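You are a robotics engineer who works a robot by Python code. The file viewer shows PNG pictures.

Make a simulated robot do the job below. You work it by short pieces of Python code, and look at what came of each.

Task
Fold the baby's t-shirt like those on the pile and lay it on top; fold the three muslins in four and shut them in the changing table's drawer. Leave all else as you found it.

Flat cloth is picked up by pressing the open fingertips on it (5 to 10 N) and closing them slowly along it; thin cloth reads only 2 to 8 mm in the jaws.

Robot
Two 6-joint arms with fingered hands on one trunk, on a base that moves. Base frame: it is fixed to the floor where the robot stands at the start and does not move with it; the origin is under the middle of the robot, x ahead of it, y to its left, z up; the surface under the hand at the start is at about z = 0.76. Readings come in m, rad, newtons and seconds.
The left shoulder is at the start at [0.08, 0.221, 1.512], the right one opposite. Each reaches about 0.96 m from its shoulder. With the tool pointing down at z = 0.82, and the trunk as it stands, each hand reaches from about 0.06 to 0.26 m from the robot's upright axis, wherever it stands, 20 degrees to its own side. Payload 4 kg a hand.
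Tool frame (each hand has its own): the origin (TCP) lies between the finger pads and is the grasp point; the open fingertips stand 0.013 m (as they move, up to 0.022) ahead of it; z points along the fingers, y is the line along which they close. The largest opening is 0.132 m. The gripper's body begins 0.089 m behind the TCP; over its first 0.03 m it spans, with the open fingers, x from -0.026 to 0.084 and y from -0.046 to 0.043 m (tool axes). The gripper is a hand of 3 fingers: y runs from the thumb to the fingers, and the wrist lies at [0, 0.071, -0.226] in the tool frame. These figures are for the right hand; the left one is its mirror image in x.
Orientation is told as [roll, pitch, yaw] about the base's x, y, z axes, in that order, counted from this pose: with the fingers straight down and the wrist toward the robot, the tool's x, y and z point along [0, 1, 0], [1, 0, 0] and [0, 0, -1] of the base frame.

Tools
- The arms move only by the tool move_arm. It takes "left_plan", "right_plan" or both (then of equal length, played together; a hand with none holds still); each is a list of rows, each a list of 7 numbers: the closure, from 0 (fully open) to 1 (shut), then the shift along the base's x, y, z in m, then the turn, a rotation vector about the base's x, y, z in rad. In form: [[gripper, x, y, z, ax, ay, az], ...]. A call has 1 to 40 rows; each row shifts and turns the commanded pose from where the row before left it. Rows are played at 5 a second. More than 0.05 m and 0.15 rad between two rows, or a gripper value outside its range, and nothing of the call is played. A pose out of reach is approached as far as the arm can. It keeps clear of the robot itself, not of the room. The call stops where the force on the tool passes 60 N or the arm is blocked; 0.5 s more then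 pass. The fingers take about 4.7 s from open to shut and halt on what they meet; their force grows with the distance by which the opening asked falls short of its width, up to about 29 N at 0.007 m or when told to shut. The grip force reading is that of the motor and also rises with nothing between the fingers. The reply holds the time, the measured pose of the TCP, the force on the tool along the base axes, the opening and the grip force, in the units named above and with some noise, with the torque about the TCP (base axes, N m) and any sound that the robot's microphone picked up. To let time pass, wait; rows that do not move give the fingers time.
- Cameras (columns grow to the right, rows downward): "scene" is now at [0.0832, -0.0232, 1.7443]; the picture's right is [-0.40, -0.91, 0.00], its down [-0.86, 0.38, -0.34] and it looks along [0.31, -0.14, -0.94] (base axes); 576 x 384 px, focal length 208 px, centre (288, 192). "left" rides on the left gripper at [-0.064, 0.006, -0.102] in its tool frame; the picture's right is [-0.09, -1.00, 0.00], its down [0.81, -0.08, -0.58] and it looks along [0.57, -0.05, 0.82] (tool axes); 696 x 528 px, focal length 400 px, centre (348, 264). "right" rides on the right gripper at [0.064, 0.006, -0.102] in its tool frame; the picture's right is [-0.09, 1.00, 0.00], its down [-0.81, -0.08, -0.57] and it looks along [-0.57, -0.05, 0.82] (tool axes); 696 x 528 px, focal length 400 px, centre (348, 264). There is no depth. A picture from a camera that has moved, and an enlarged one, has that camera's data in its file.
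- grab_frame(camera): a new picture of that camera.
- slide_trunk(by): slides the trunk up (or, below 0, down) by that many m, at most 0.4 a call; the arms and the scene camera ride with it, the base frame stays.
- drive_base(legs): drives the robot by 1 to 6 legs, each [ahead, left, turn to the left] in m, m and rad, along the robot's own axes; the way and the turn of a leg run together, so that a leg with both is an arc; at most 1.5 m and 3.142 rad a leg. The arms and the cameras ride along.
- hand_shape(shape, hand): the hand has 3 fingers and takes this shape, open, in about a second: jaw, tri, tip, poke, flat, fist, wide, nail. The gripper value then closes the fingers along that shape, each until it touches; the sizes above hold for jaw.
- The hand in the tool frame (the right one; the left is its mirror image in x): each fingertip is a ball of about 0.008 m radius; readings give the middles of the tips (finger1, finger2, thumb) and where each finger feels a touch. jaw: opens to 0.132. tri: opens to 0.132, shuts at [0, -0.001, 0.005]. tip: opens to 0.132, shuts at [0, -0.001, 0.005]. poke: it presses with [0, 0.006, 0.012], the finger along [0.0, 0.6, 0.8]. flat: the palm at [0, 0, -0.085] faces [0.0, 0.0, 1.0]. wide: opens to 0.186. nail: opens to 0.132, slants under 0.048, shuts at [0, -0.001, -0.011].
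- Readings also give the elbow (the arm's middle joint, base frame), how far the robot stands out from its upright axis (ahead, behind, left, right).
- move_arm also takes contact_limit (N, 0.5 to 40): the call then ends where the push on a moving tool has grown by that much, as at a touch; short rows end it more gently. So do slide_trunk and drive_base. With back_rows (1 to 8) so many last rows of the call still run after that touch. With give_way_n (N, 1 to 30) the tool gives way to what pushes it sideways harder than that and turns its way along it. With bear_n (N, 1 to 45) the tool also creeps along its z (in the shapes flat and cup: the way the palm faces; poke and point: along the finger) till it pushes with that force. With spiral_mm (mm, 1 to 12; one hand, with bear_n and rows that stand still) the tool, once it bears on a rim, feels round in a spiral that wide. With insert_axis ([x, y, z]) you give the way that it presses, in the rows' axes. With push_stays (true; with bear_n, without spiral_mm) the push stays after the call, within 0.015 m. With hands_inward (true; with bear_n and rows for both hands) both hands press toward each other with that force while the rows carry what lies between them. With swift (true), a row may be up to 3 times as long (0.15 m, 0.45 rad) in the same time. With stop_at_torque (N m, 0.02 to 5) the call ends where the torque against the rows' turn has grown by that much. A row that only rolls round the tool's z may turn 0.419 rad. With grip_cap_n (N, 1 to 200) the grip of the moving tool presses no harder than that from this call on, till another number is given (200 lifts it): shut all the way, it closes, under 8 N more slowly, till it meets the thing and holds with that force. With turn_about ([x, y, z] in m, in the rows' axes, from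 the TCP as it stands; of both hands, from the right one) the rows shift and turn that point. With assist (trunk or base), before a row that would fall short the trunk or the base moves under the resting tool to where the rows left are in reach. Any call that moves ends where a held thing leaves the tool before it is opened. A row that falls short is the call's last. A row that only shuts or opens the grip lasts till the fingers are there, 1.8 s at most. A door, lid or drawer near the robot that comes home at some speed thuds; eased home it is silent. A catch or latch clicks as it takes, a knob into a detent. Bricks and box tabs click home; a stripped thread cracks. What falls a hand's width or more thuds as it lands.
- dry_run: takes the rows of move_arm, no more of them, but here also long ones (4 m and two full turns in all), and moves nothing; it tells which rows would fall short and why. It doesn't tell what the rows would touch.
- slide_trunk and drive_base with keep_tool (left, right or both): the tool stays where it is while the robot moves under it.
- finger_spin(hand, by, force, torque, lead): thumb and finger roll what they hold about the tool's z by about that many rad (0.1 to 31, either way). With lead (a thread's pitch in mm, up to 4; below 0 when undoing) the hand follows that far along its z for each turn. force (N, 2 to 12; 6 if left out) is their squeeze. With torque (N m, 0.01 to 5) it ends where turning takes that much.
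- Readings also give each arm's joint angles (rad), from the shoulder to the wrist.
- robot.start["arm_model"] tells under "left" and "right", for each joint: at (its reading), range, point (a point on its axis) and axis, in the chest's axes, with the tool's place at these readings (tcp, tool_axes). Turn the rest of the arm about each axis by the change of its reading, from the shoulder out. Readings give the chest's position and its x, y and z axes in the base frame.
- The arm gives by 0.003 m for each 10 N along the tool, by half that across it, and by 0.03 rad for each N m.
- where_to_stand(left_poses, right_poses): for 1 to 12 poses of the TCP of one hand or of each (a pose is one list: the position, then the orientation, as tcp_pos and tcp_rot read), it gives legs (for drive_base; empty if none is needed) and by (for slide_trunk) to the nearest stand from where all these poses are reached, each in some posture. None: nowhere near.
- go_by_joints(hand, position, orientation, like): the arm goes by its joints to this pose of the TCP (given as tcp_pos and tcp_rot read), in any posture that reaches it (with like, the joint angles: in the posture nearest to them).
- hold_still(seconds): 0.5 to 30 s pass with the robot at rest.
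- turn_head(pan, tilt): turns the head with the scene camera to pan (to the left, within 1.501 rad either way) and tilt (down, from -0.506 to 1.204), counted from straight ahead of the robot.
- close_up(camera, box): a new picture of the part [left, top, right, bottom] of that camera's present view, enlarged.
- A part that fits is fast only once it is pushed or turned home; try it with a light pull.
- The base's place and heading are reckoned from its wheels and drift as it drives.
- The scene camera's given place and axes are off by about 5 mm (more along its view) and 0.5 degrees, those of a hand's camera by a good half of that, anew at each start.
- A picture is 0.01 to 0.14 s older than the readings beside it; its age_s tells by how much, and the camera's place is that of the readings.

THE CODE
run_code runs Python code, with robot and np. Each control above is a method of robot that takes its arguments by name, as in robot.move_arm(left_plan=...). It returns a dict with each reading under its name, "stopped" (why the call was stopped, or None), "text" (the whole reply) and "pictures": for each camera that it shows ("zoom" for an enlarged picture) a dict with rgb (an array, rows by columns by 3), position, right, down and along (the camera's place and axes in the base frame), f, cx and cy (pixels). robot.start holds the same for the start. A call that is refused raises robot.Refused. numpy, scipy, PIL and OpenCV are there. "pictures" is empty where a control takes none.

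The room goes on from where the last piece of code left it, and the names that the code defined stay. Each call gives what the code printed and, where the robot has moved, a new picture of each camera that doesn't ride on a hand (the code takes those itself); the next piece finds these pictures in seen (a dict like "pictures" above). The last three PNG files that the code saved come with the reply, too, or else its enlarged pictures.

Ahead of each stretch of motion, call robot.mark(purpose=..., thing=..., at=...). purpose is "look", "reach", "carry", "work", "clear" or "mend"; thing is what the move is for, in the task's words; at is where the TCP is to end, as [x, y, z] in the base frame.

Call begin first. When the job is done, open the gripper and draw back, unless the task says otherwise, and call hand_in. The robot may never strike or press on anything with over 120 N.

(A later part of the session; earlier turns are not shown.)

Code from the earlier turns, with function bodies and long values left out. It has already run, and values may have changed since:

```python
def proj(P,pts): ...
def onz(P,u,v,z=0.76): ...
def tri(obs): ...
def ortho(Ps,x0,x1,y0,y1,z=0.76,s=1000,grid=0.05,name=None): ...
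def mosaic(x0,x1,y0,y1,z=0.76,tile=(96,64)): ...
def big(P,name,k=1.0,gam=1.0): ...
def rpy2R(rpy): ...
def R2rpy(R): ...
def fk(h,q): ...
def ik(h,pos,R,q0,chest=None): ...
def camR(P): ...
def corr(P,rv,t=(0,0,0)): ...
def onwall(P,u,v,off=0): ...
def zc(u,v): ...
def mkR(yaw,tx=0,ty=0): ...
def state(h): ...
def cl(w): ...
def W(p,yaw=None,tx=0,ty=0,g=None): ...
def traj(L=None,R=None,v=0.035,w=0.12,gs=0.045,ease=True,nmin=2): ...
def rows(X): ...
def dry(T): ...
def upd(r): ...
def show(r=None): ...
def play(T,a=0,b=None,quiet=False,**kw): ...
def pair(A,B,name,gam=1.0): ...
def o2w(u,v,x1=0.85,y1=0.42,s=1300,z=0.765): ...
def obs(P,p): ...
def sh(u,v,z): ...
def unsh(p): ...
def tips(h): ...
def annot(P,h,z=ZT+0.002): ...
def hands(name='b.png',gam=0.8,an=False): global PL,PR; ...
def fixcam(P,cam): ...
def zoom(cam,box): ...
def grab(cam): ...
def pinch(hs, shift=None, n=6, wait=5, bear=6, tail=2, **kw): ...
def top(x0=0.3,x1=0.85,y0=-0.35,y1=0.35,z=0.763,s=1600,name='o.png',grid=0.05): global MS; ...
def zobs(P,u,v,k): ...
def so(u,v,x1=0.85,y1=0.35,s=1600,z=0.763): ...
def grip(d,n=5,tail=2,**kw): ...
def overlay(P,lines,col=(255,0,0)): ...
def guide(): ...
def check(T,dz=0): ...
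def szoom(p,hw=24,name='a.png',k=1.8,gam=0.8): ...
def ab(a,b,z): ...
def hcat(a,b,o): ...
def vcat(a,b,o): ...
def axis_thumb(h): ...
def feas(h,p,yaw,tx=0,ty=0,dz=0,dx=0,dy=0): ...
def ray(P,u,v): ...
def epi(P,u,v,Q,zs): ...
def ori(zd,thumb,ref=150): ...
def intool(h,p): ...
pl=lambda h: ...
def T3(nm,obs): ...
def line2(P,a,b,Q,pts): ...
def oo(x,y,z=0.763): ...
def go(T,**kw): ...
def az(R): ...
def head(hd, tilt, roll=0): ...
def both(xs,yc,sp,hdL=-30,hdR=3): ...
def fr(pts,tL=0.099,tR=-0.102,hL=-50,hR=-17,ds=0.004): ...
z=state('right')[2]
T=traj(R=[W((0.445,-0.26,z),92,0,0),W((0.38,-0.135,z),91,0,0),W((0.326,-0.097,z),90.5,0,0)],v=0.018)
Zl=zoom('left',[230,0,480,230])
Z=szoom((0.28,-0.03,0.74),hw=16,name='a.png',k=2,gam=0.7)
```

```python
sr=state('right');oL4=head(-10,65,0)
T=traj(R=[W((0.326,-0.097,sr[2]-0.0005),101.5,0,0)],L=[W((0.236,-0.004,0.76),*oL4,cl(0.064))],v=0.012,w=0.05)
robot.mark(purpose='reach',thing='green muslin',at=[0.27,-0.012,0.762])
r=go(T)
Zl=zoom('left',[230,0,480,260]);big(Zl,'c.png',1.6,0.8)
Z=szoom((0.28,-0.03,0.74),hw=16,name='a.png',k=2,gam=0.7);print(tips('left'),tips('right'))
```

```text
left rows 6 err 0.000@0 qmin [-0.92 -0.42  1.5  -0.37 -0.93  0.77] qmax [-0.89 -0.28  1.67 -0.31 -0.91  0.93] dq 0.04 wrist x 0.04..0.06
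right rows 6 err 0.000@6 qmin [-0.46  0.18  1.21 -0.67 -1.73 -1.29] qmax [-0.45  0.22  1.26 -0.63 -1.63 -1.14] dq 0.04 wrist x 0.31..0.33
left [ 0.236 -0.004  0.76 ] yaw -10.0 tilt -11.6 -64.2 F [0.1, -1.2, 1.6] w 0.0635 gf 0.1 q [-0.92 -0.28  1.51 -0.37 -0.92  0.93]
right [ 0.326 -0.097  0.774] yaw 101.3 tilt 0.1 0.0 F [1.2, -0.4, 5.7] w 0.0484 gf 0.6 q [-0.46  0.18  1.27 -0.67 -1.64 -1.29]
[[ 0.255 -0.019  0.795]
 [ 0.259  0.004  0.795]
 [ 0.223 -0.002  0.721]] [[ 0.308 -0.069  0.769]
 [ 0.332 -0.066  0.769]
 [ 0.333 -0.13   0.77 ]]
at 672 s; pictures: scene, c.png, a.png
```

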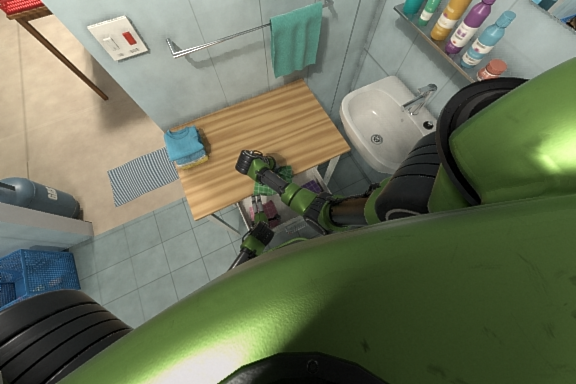

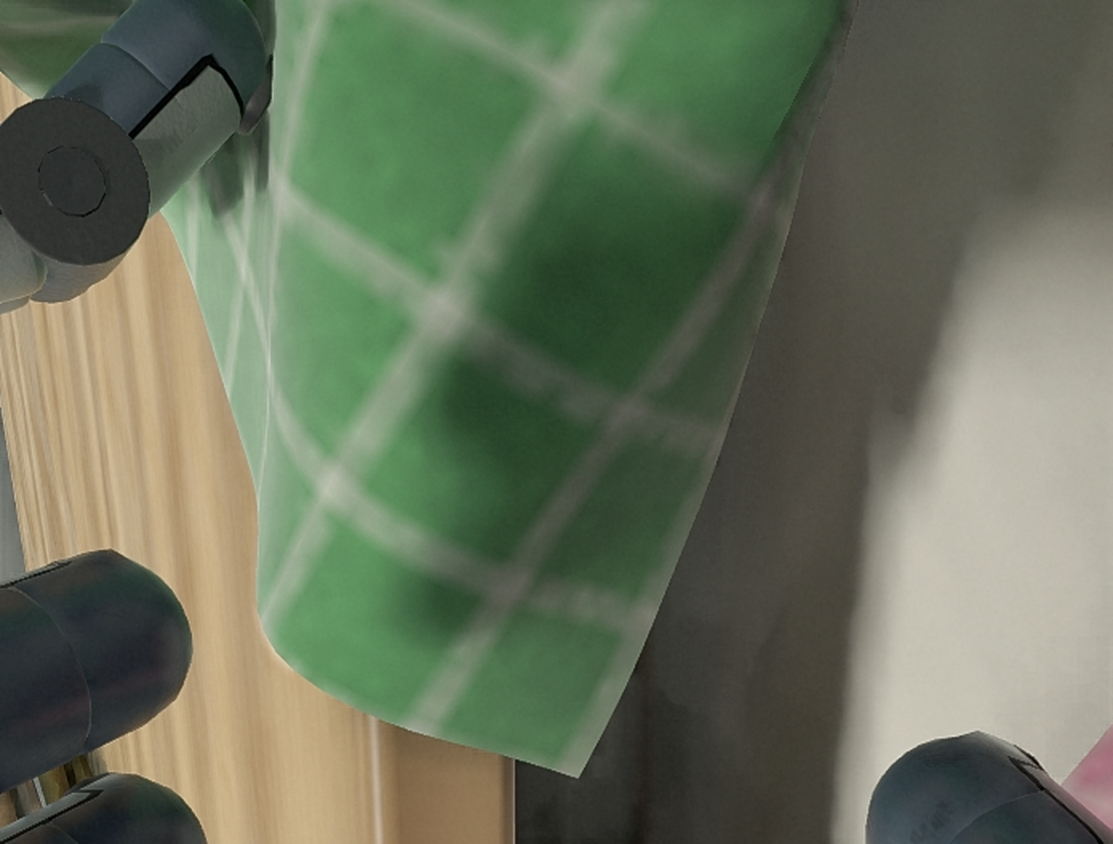

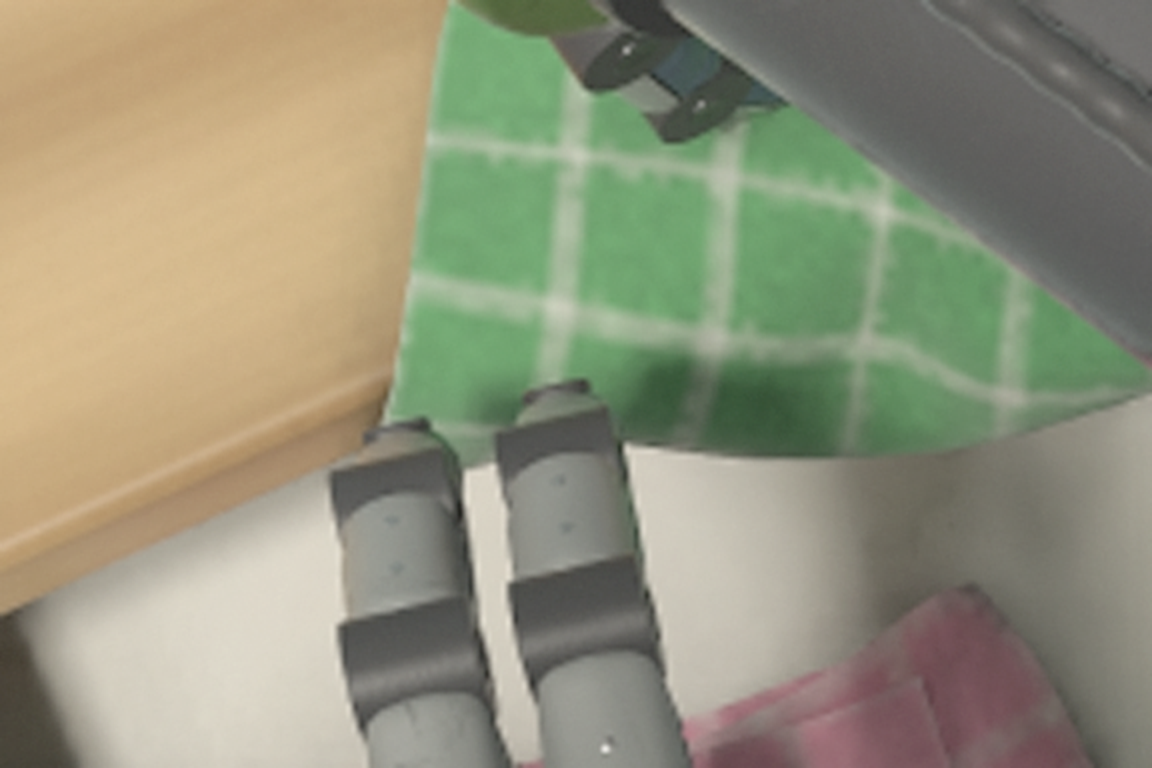

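```python
for nm,a,b in (('side1',(425,728),(385,425)),('cross12',(330,485),(560,312)),('cross22',(445,310),(712,342)),('side2',(263,615),(412,283))):
    T3(nm,[zobs(Zl,*a,1.6),zobs(Z,*b,2)])
for nm,uv in (('tip',(580,777)),('hem1',(652,618)),('hem2',(722,440)),('cross',(505,588))):
    d=ray(Zl,uv[0]/1.6,uv[1]/1.6)
    print(nm,[(Zl['position']+(x-Zl['position'][0])/d[0]*d).round(3) for x in (0.275,0.283,0.29)])
```

```text
side1 [0.284 0.002 0.755] [0.001 0.001]
cross12 [ 0.286 -0.028  0.765] [0.001 0.001]
cross22 [ 0.278 -0.047  0.754] [0.001 0.001]
side2 [ 0.297 -0.011  0.771] [0. 0.]
tip [array([0.275, 0.009, 0.737]), array([0.283, 0.012, 0.733]), array([0.29 , 0.016, 0.729])]
hem1 [array([ 0.275, -0.011,  0.728]), array([ 0.283, -0.009,  0.723]), array([ 0.29 , -0.006,  0.719])]
hem2 [array([ 0.275, -0.032,  0.72 ]), array([ 0.283, -0.031,  0.715]), array([ 0.29, -0.03,  0.71])]
cross [array([ 0.275, -0.017,  0.748]), array([ 0.283, -0.014,  0.745]), array([ 0.29 , -0.013,  0.741])]
at 672 s; pictures: none, as the robot has not moved
```

```python
oL4=head(-4,65,0);yl=-0.009
T=traj(L=[W((0.268,yl,0.749),*oL4,cl(0.07)),W((0.314,yl,0.747),*oL4,cl(0.07))],v=0.016)
check(T);dry(T)
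r=go(T,contact_limit=6)
hands('b.png',an=False);print(tips('left'))
```

```text
left rows 8 err 0.000@0 qmin [-0.92 -0.28  1.29 -0.39 -0.94  0.89] qmax [-0.77 -0.09  1.51 -0.36 -0.89  1.02] dq 0.05 wrist x 0.06..0.14
every row is in reach
left fingertips at the last pose, as now bent (base frame): [[0.334, -0.023, 0.781], [0.336, 0.001, 0.781], [0.3, -0.008, 0.708]]
left rows 8 err 0.000@0 qmin [-0.92 -0.28  1.29 -0.39 -0.94  0.89] qmax [-0.77 -0.09  1.51 -0.36 -0.89  1.02] dq 0.05 wrist x 0.06..0.14
left [ 0.314 -0.009  0.747] yaw -4.2 tilt -4.4 -64.7 F [0.1, -1.8, 1.5] w 0.0687 gf 0.1 q [-0.77 -0.09  1.3  -0.36 -0.9   0.88]
right [ 0.326 -0.097  0.774] yaw 101.4 tilt 0.1 0.0 F [1.4, 0.0, 5.8] w 0.0484 gf 1.0 q [-0.46  0.18  1.27 -0.67 -1.64 -1.29]
[[ 0.335 -0.022  0.783]
 [ 0.337  0.002  0.782]
 [ 0.298 -0.008  0.705]]
at 676 s; pictures: scene, b.png
```

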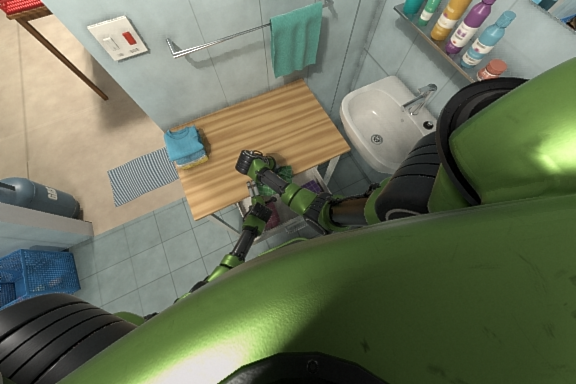

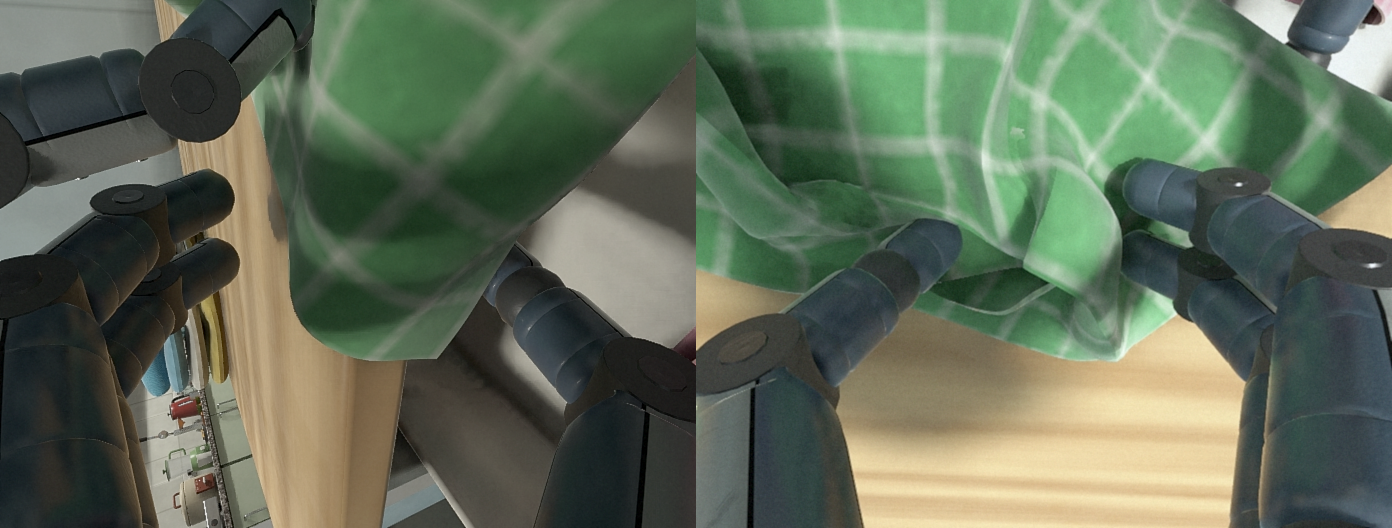

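```python
T=traj(L=[W((0.306,yl,0.756),*oL4,cl(0.058)),W((0.288,yl,0.757),*oL4,cl(0.042)),W((0.274,yl,0.76),*oL4,cl(0.02)),W((0.268,yl,0.76),*oL4,1.0)],v=0.008,gs=0.04)
T['left']=np.vstack([T['left'],T['left'][-1],T['left'][-1]])
r=go(T)
hands('b.png',an=False);print(tips('left'))
Z=szoom((0.28,-0.12,0.74),hw=30,name='a.png',k=2,gam=0.7)
```

```text
left rows 18 err 0.000@8 qmin [-0.89 -0.19  1.29 -0.38 -0.97  0.88] qmax [-0.77 -0.09  1.43 -0.36 -0.9   1.  ] dq 0.02 wrist x 0.09..0.14
left [ 0.268 -0.009  0.76 ] yaw -4.2 tilt -4.7 -65.0 F [0.5, -1.7, 1.6] w 0.0064 gf 12.1 q [-0.89 -0.19  1.43 -0.39 -0.96  1.  ]
right [ 0.325 -0.097  0.774] yaw 101.4 tilt 0.1 0.0 F [1.2, -0.2, 5.9] w 0.0484 gf 0.5 q [-0.46  0.18  1.27 -0.67 -1.64 -1.29]
[[ 0.273 -0.022  0.766]
 [ 0.273  0.002  0.763]
 [ 0.267 -0.009  0.756]]
at 680 s; pictures: scene, b.png, a.png
```

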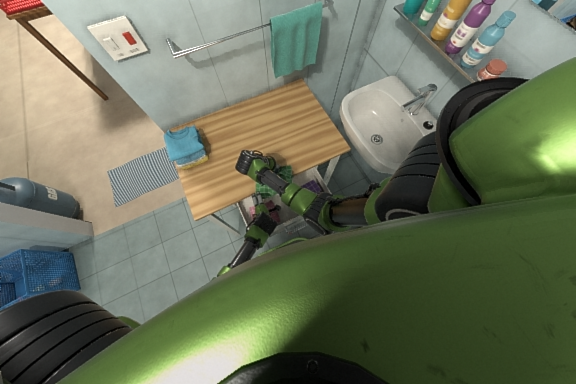

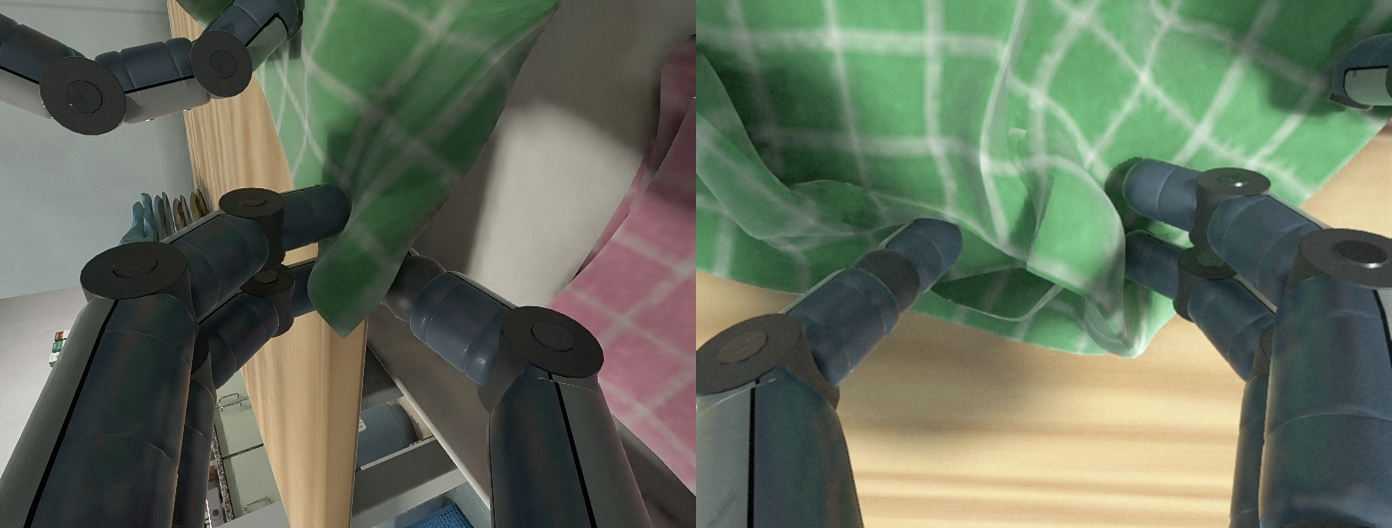

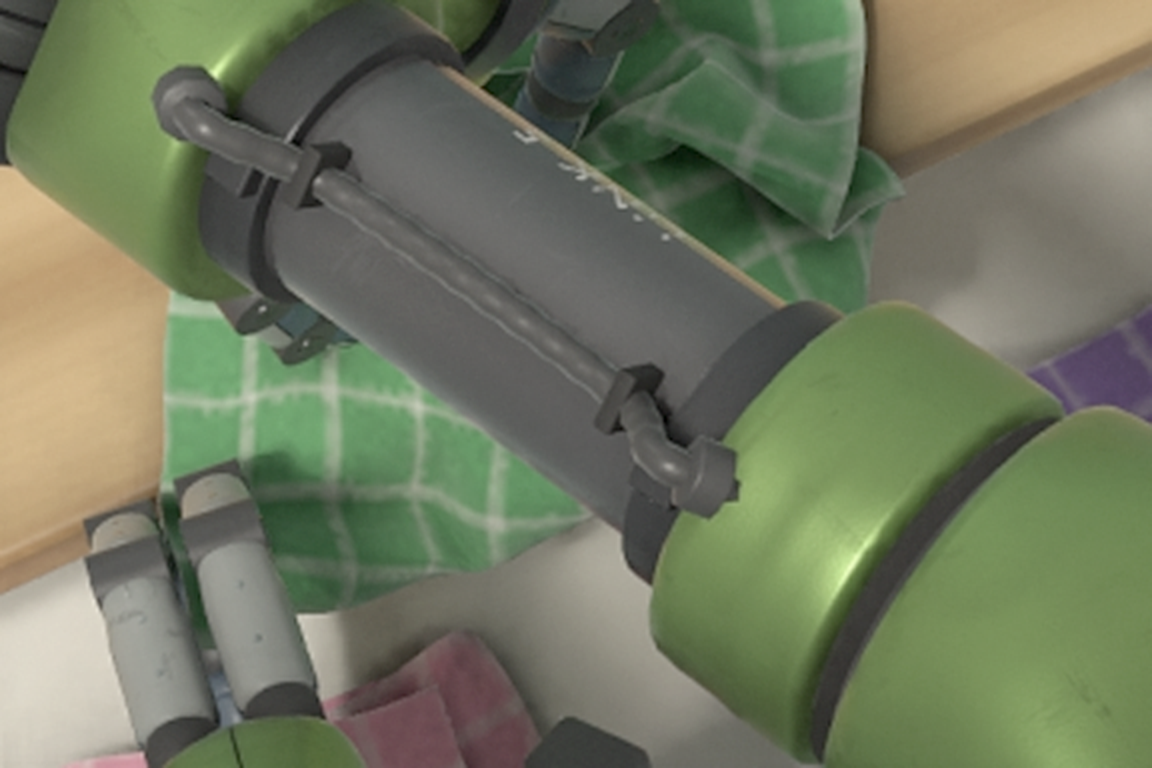

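```python
sr=state('right')
L=[W((0.272,-0.008,0.778),*oL4),W((0.30,-0.003,0.795),*head(-4,60,0))]
R=[W((0.342,-0.095,sr[2]),104,0,0),W((0.385,-0.087,sr[2]),112,0,0)]
T=traj(L=L,R=R,v=0.011,w=0.05)
robot.mark(purpose='work',thing='green muslin',at=[0.385,-0.087,sr[2]])
r=go(T)
hands('b.png',an=False)
Z=szoom((0.30,-0.12,0.75),hw=34,name='a.png',k=2,gam=0.7)
```

```text
left rows 8 err 0.000@0 qmin [-0.89 -0.2   1.42 -0.39 -1.14  0.76] qmax [-0.76 -0.16  1.56 -0.24 -0.96  1.  ] dq 0.05 wrist x 0.09..0.14
right rows 8 err 0.000@1 qmin [-0.46  0.18  1.06 -0.7  -1.64 -1.42] qmax [-0.43  0.32  1.26 -0.67 -1.46 -1.29] dq 0.04 wrist x 0.31..0.36
left [ 0.301 -0.003  0.796] yaw -3.8 tilt -4.0 -59.7 F [3.1, -2.7, 0.0] w 0.0014 gf 12.3 q [-0.76 -0.16  1.56 -0.24 -1.14  0.77]
right [ 0.383 -0.087  0.775] yaw 112.4 tilt 0.0 0.4 F [-4.7, 0.4, 7.1] w 0.0505 gf 0.8 q [-0.43  0.32  1.08 -0.7  -1.47 -1.44]
at 683 s; pictures: scene, b.png, a.png
```

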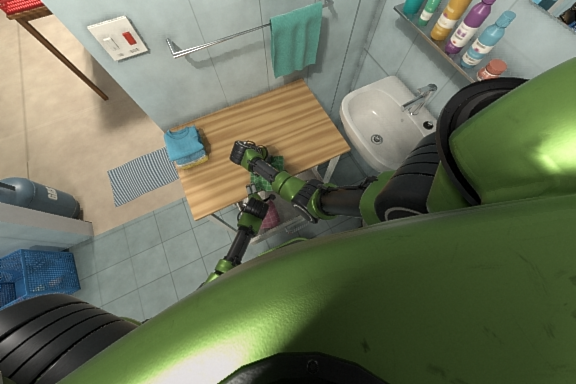

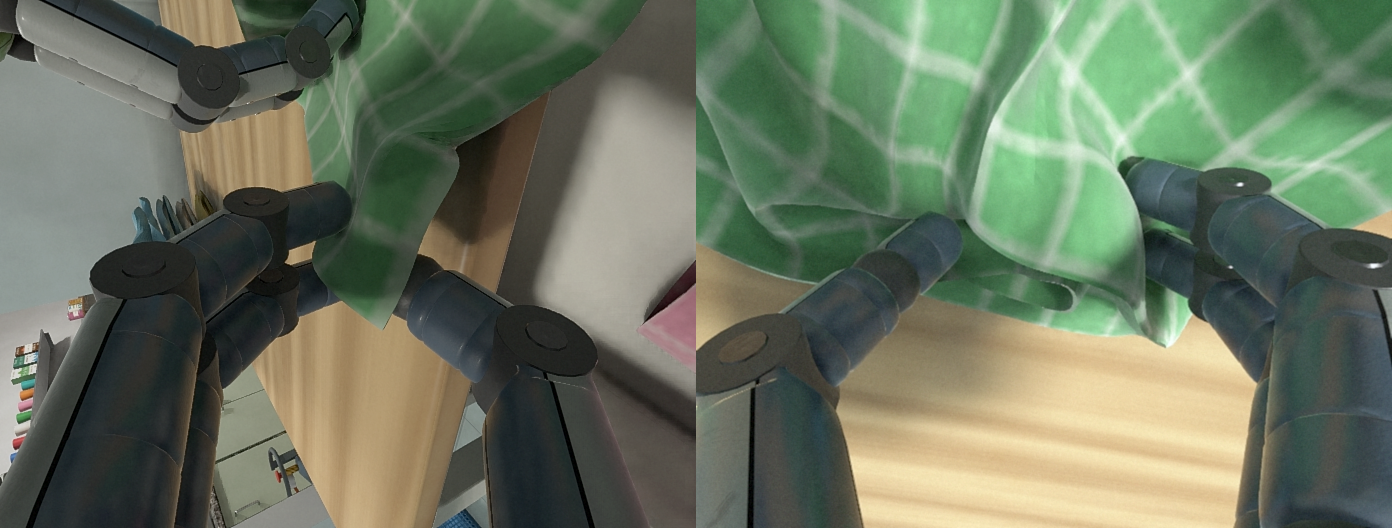

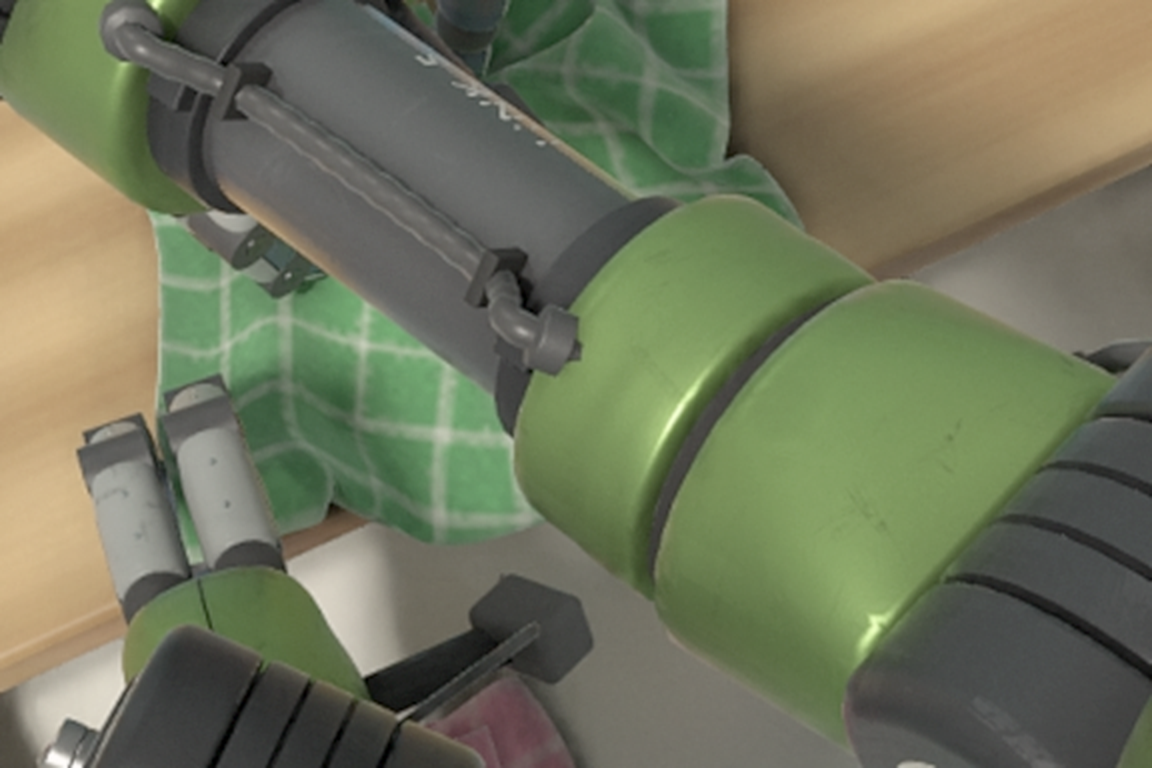

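```python
R=[W((0.382,-0.09,0.812),110,0,0),W((0.33,-0.17,0.845),65,4,-28,cl(0.066)),W((0.205,-0.195,0.782),*head(12,64,0),cl(0.055))]
T=traj(R=R,v=0.033,w=0.135)
robot.mark(purpose='reach',thing='green muslin',at=[0.205,-0.195,0.782])
r=go(T)
hands('b.png',an=False)
Z=szoom((0.32,-0.11,0.75),hw=30,name='a.png',k=2,gam=0.7)
```

```text
right rows 20 err 0.000@2 qmin [-0.43 -0.6   1.07 -0.7  -1.72 -1.48] qmax [ 0.07  0.32  1.91  0.16 -0.78 -0.21] dq 0.14 wrist x 0.04..0.36
left [ 0.3   -0.003  0.796] yaw -3.7 tilt -3.9 -59.7 F [0.1, -1.7, 1.6] w 0.0014 gf 11.9 q [-0.76 -0.17  1.57 -0.24 -1.14  0.77]
right [ 0.207 -0.196  0.779] yaw 11.9 tilt 13.4 -62.2 F [-2.5, -1.8, 0.9] w 0.0563 gf 0.0 q [ 0.08 -0.59  1.77  0.17 -0.78 -0.38]
at 687 s; pictures: scene, b.png, a.png
```

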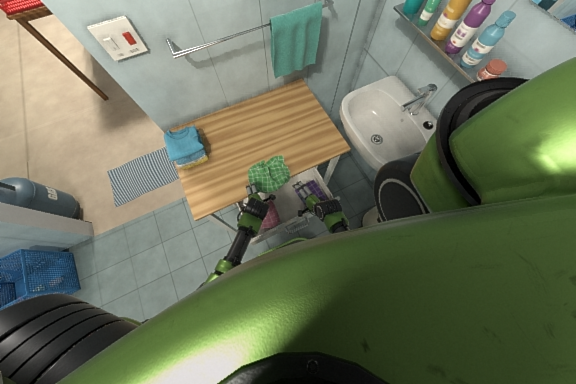

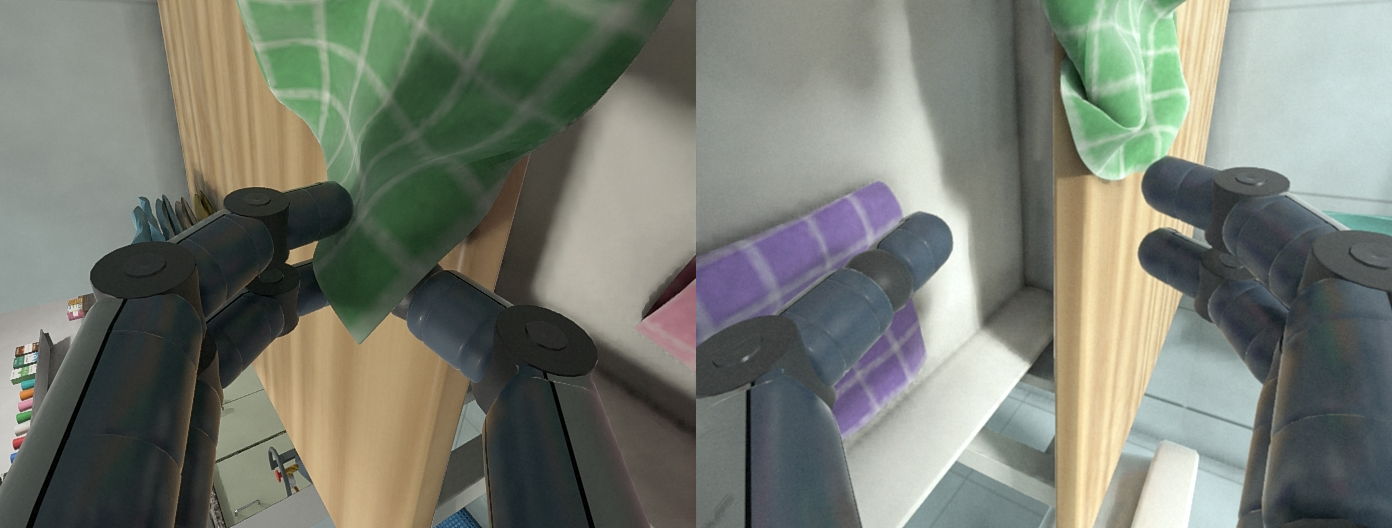

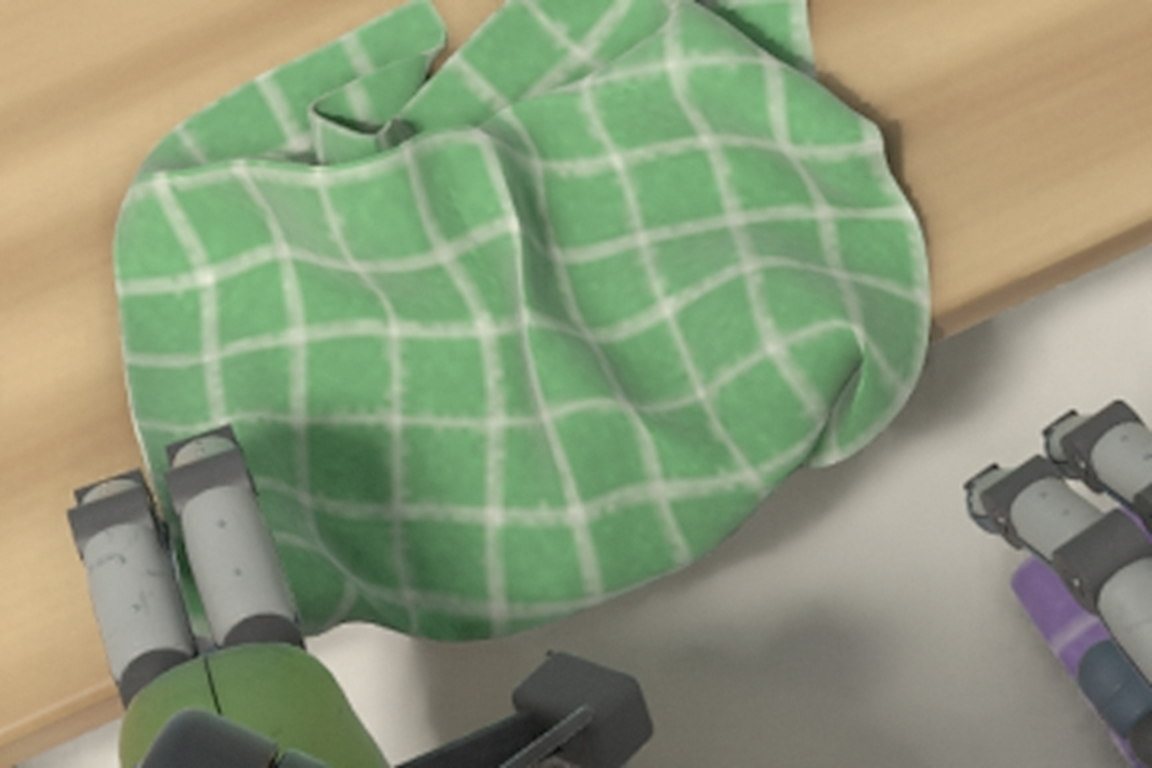

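```python
Zr=zoom('right',[290,0,530,200]);big(Zr,'c.png',1.7,0.8)
Z=szoom((0.295,-0.15,0.75),hw=12,name='a.png',k=2,gam=0.7);print(Zr['position'])
```

```text
[ 0.104 -0.154  0.829]
at 687 s; pictures: c.png, a.png
```

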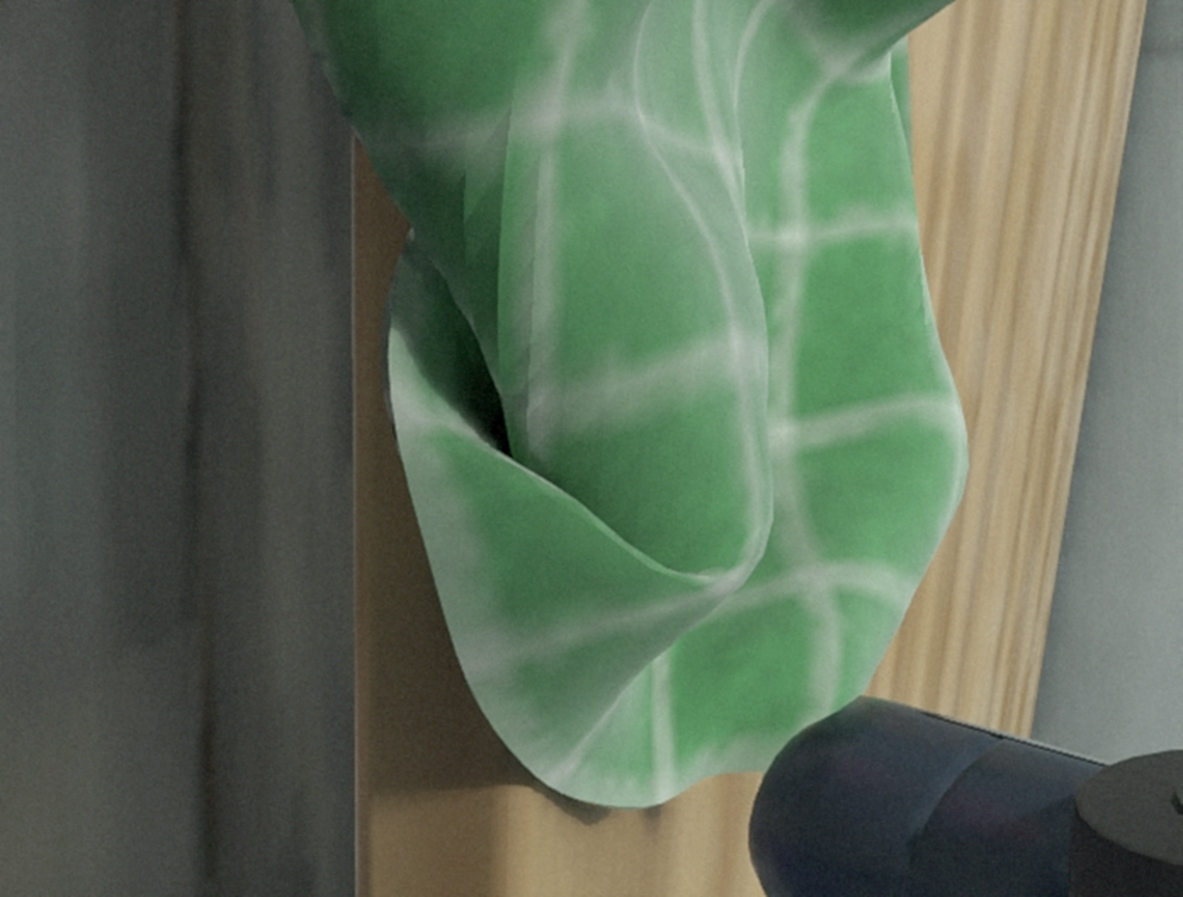

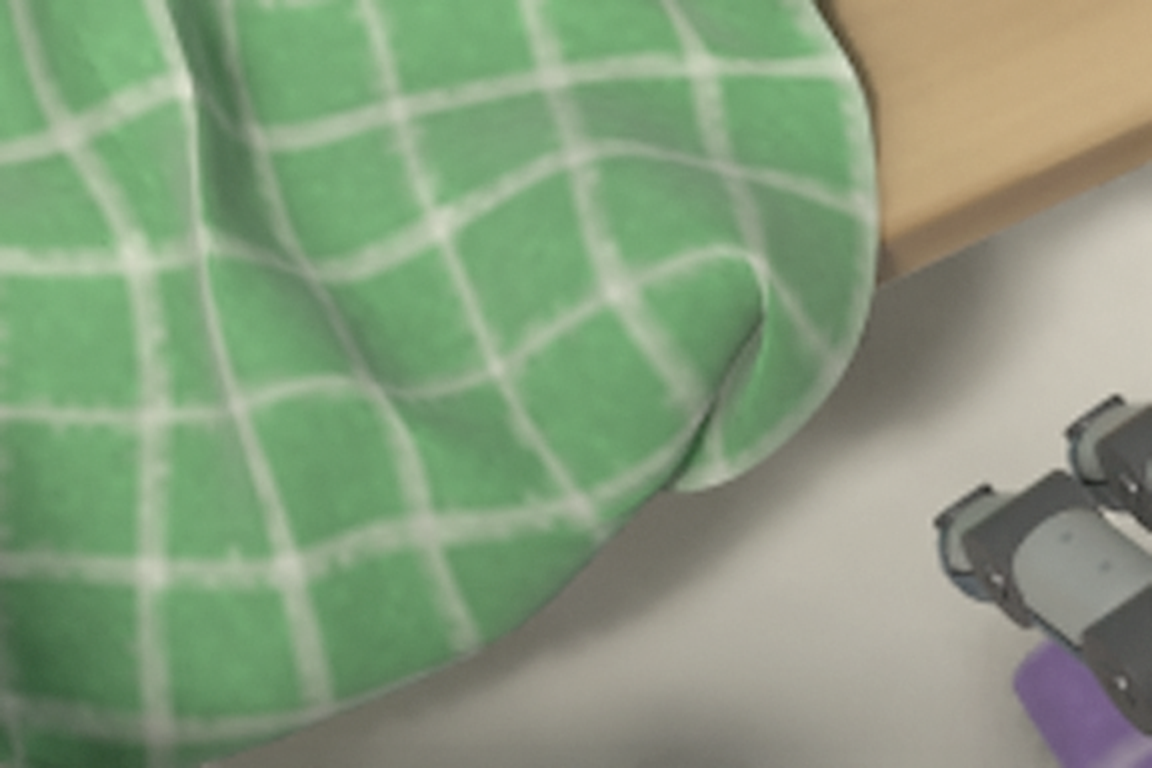

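```python
T=traj(L=[W((0.275,-0.005,0.84),*head(-8,60,0)),W((0.262,-0.015,0.905),*head(-12,60,0))],v=0.014)
robot.mark(purpose='work',thing='green muslin',at=[0.262,-0.015,0.905])
r=go(T)
hands('b.png',an=False)
Z=szoom((0.31,-0.10,0.78),hw=30,name='a.png',k=2,gam=0.7)
```

```text
left rows 11 err 0.000@9 qmin [-0.82 -0.29  1.56 -0.24 -1.42  0.61] qmax [-0.76 -0.16  1.99 -0.2  -1.14  0.77] dq 0.05 wrist x 0.11..0.14
left [ 0.261 -0.015  0.905] yaw -11.6 tilt -12.2 -58.6 F [0.2, -1.1, 1.4] w 0.0014 gf 12.2 q [-0.82 -0.29  1.99 -0.2  -1.42  0.62]
right [ 0.206 -0.196  0.779] yaw 12.1 tilt 13.5 -62.2 F [-2.4, -1.8, 1.0] w 0.0563 gf 0.0 q [ 0.08 -0.59  1.77  0.17 -0.79 -0.38]
at 690 s; pictures: scene, b.png, a.png
```

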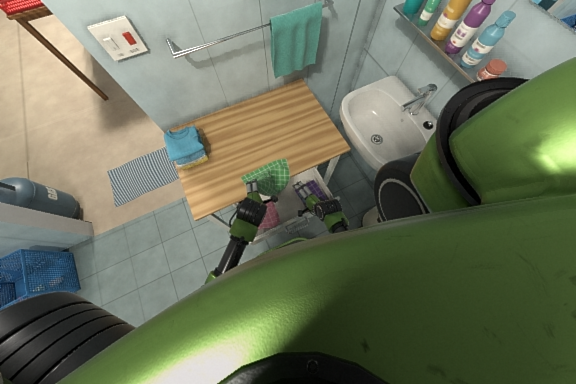

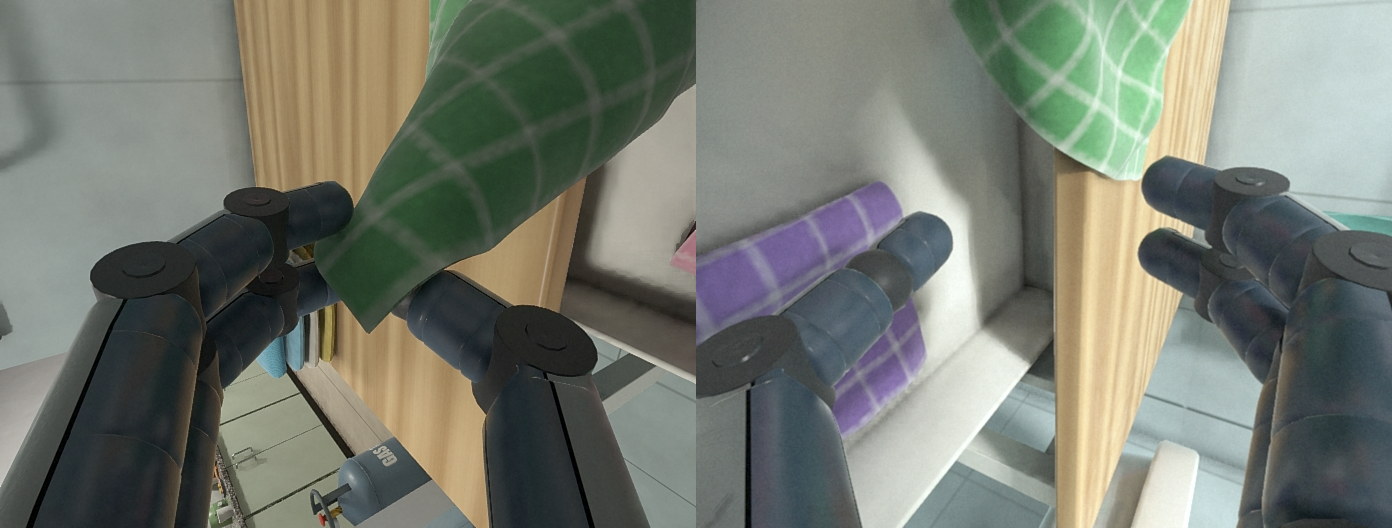

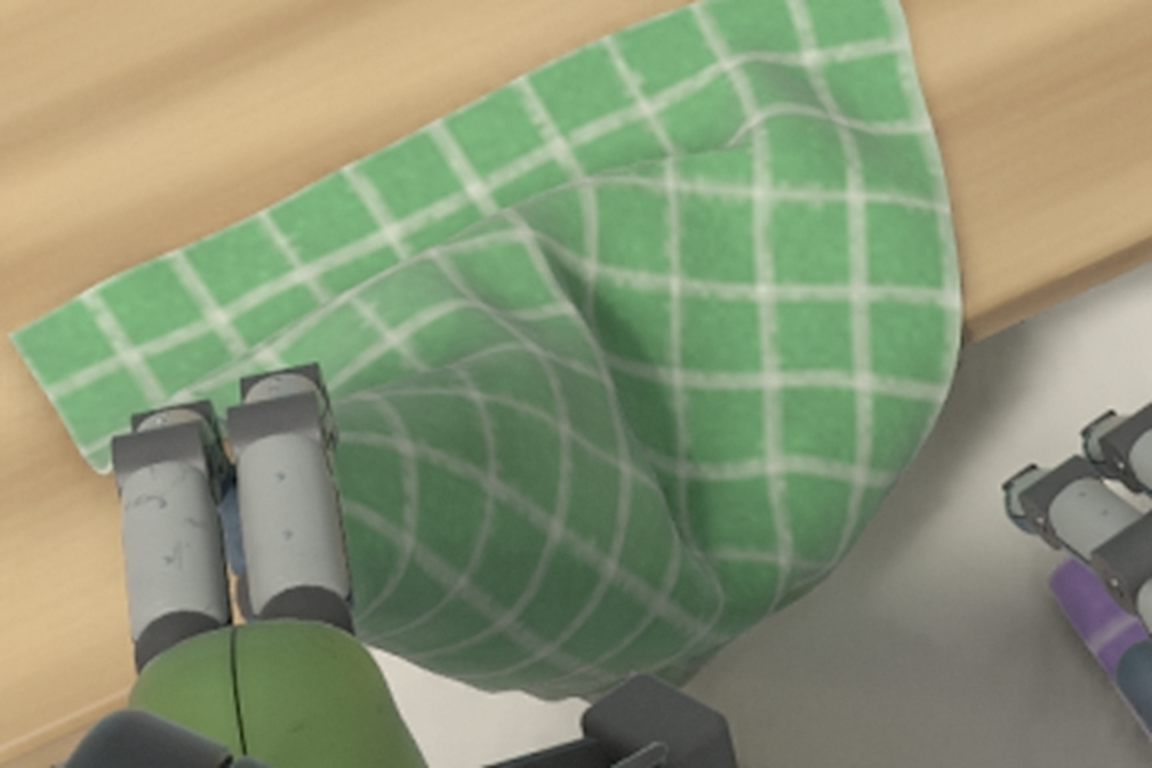

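```python
top(0.18,0.48,-0.28,0.10,z=0.763,s=3000,name='o.png')
for p in ((0.338,-0.14,0.776),(0.338,-0.14,0.80),(0.435,-0.135,0.776),(0.43,-0.135,0.80)):
    for o in ((12,0,-12),(30,0,-10),(45,0,-6)):print(p,o,feas('right',p,*o))
```

```text
(0.338, -0.14, 0.776) (12, 0, -12) (np.float64(2.639897336770815e-09), array([-0.22,  0.21,  1.25, -0.04, -1.96,  0.02]))
(0.338, -0.14, 0.776) (30, 0, -10) (np.float64(1.127378017260617e-07), array([-0.26,  0.23,  1.22, -0.22, -1.96, -0.27]))
(0.338, -0.14, 0.776) (45, 0, -6) (np.float64(1.5163598974442488e-09), array([-0.29,  0.26,  1.17, -0.36, -1.95, -0.52]))
(0.338, -0.14, 0.8) (12, 0, -12) (np.float64(0.007616043052243224), array([-0.22,  0.2 ,  1.33, -0.04, -2.01,  0.01]))
(0.338, -0.14, 0.8) (30, 0, -10) (np.float64(0.007750307067418853), array([-0.26,  0.22,  1.3 , -0.23, -2.01, -0.28]))
(0.338, -0.14, 0.8) (45, 0, -6) (np.float64(0.00414283983649549), array([-0.29,  0.25,  1.26, -0.38, -2.01, -0.55]))
(0.435, -0.135, 0.776) (12, 0, -12) (np.float64(1.2569688451077907e-13), array([-0.19,  0.56,  0.72, -0.05, -1.77, -0.01]))
(0.435, -0.135, 0.776) (30, 0, -10) (np.float64(1.3484624820976191e-12), array([-0.23,  0.59,  0.66, -0.23, -1.76, -0.25]))
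(0.435, -0.135, 0.776) (45, 0, -6) (np.float64(5.439339080863244e-10), array([-0.25,  0.66,  0.53, -0.36, -1.71, -0.47]))
(0.43, -0.135, 0.8) (12, 0, -12) (np.float64(1.8367888960155118e-10), array([-0.19,  0.5 ,  0.89, -0.05, -1.89, -0.01]))
(0.43, -0.135, 0.8) (30, 0, -10) (np.float64(7.050381177192174e-10), array([-0.23,  0.53,  0.85, -0.23, -1.88, -0.28]))
(0.43, -0.135, 0.8) (45, 0, -6) (np.float64(1.9614976262764844e-09), array([-0.25,  0.57,  0.77, -0.37, -1.84, -0.52]))
at 690 s; pictures: o.png
```

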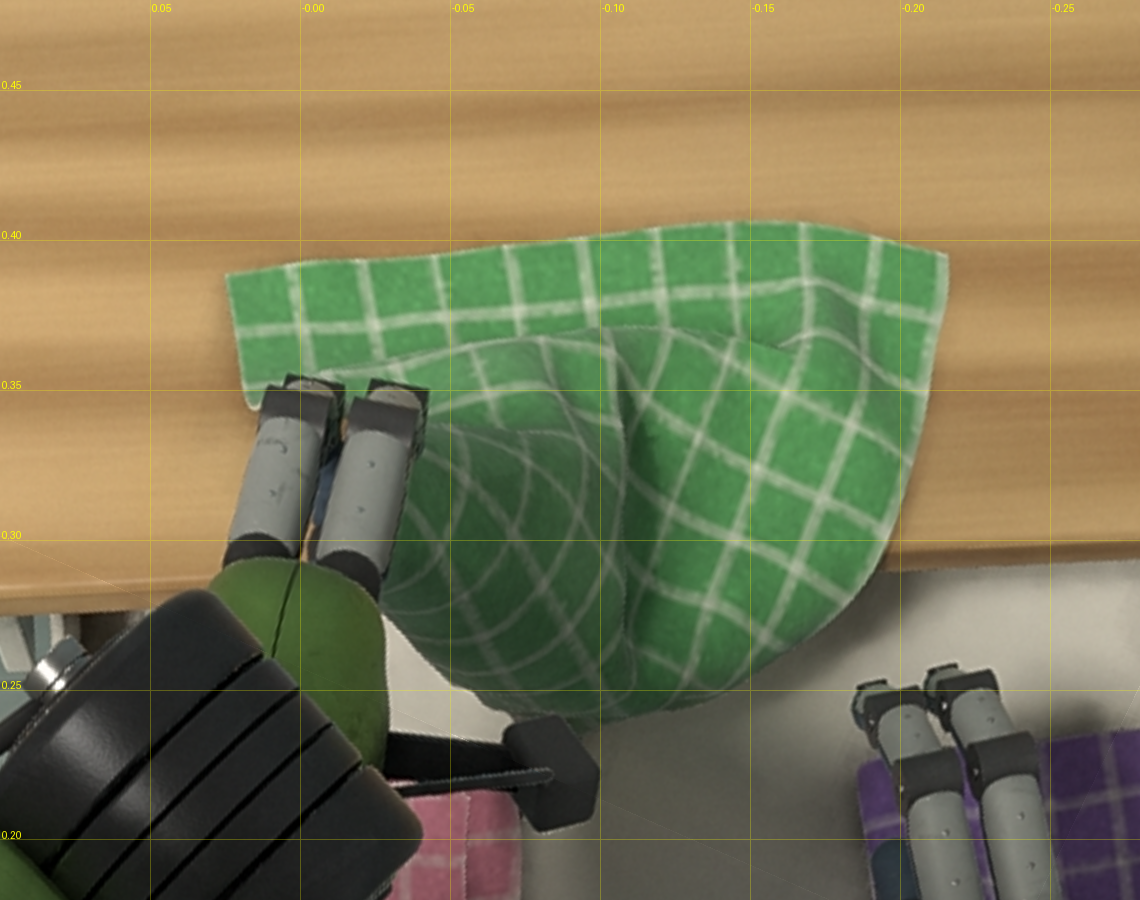

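```python
R=[W((0.23,-0.195,0.812),15,11,-54,cl(0.04)),W((0.30,-0.185,0.822),28,4,-28,cl(0.018)),W((0.335,-0.175,0.795),35,0,-13,cl(0.005))]
T=traj(R=R,v=0.025,w=0.11)
robot.mark(purpose='reach',thing='green muslin',at=[0.335,-0.175,0.776])
r=go(T)
T=traj(R=[W((0.335,-0.175,0.768),35,0,-11)],v=0.006,ease=False)
r=go(T,contact_limit=4)
z=state('right')[2]-0.0008
L=[W((0.246,0.0,0.885),*head(-10,60,0)),W((0.256,0.008,0.84),*head(-8,60,0)),W((0.279,0.013,0.79),*head(-6,60,0))]
R=[W((0.338,-0.175,z),35,0,-11),W((0.38,-0.176,z),37,0,-11),W((0.422,-0.177,z),42,0,-11)]
T=traj(L=L,R=R,v=0.012)
robot.mark(purpose='work',thing='green muslin',at=[0.422,-0.177,z])
r=go(T)
hands('b.png',an=False)
top(0.18,0.55,-0.28,0.10,z=0.763,s=2600,name='o.png')
```

```text
right rows 12 err 0.000@10 qmin [-0.21 -0.59  1.39 -0.32 -1.96 -0.42] qmax [ 0.08  0.15  1.92  0.17 -0.79 -0.2 ] dq 0.16 wrist x 0.04..0.34
left [ 0.262 -0.015  0.905] yaw -12.1 tilt -12.7 -58.6 F [-0.3, -0.7, 0.8] w 0.0014 gf 11.7 q [-0.82 -0.29  1.99 -0.2  -1.42  0.61]
right [ 0.335 -0.175  0.795] yaw 34.8 tilt -0.2 -13.0 F [-0.6, -0.5, 0.7] w 0.0061 gf 0.0 q [-0.21  0.14  1.4  -0.32 -1.97 -0.41]
right rows 5 err 0.000@0 qmin [-0.21  0.15  1.26 -0.32 -1.97 -0.42] qmax [-0.2   0.18  1.39 -0.31 -1.91 -0.41] dq 0.03 wrist x 0.34..0.35
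STOPPED stopped in row 5 (right hand): the force on the tool changed by as much as was asked; the commanded pose now lies on the row's line, as far along as the tool got
left [ 0.262 -0.015  0.904] yaw -12.2 tilt -12.8 -58.5 F [-0.6, -1.0, 1.4] w 0.0014 gf 11.5 q [-0.82 -0.29  1.99 -0.2  -1.42  0.61]
right [ 0.335 -0.175  0.777] yaw 34.8 tilt -0.4 -11.6 F [0.5, -0.2, 2.1] w 0.0052 gf 0.0 q [-0.21  0.17  1.31 -0.32 -1.93 -0.4 ]
left rows 13 err 0.000@0 qmin [-0.84 -0.33  1.61 -0.23 -1.42  0.61] qmax [-0.75 -0.24  1.99 -0.2  -1.1   0.73] dq 0.05 wrist x 0.09..0.12
right rows 13 err 0.000@0 qmin [-0.21  0.17  0.9  -0.38 -1.93 -0.51] qmax [-0.18  0.45  1.3  -0.31 -1.77 -0.4 ] dq 0.06 wrist x 0.35..0.43
left [0.279 0.013 0.79 ] yaw -6.1 tilt -6.5 -59.5 F [-0.3, -1.4, 1.7] w 0.0014 gf 11.8 q [-0.75 -0.24  1.62 -0.23 -1.11  0.73]
right [ 0.422 -0.177  0.777] yaw 42.0 tilt 0.5 -10.7 F [-1.3, 0.1, 1.5] w 0.0052 gf 0.1 q [-0.18  0.44  0.91 -0.38 -1.78 -0.51]
at 699 s; pictures: scene, b.png, o.png
```

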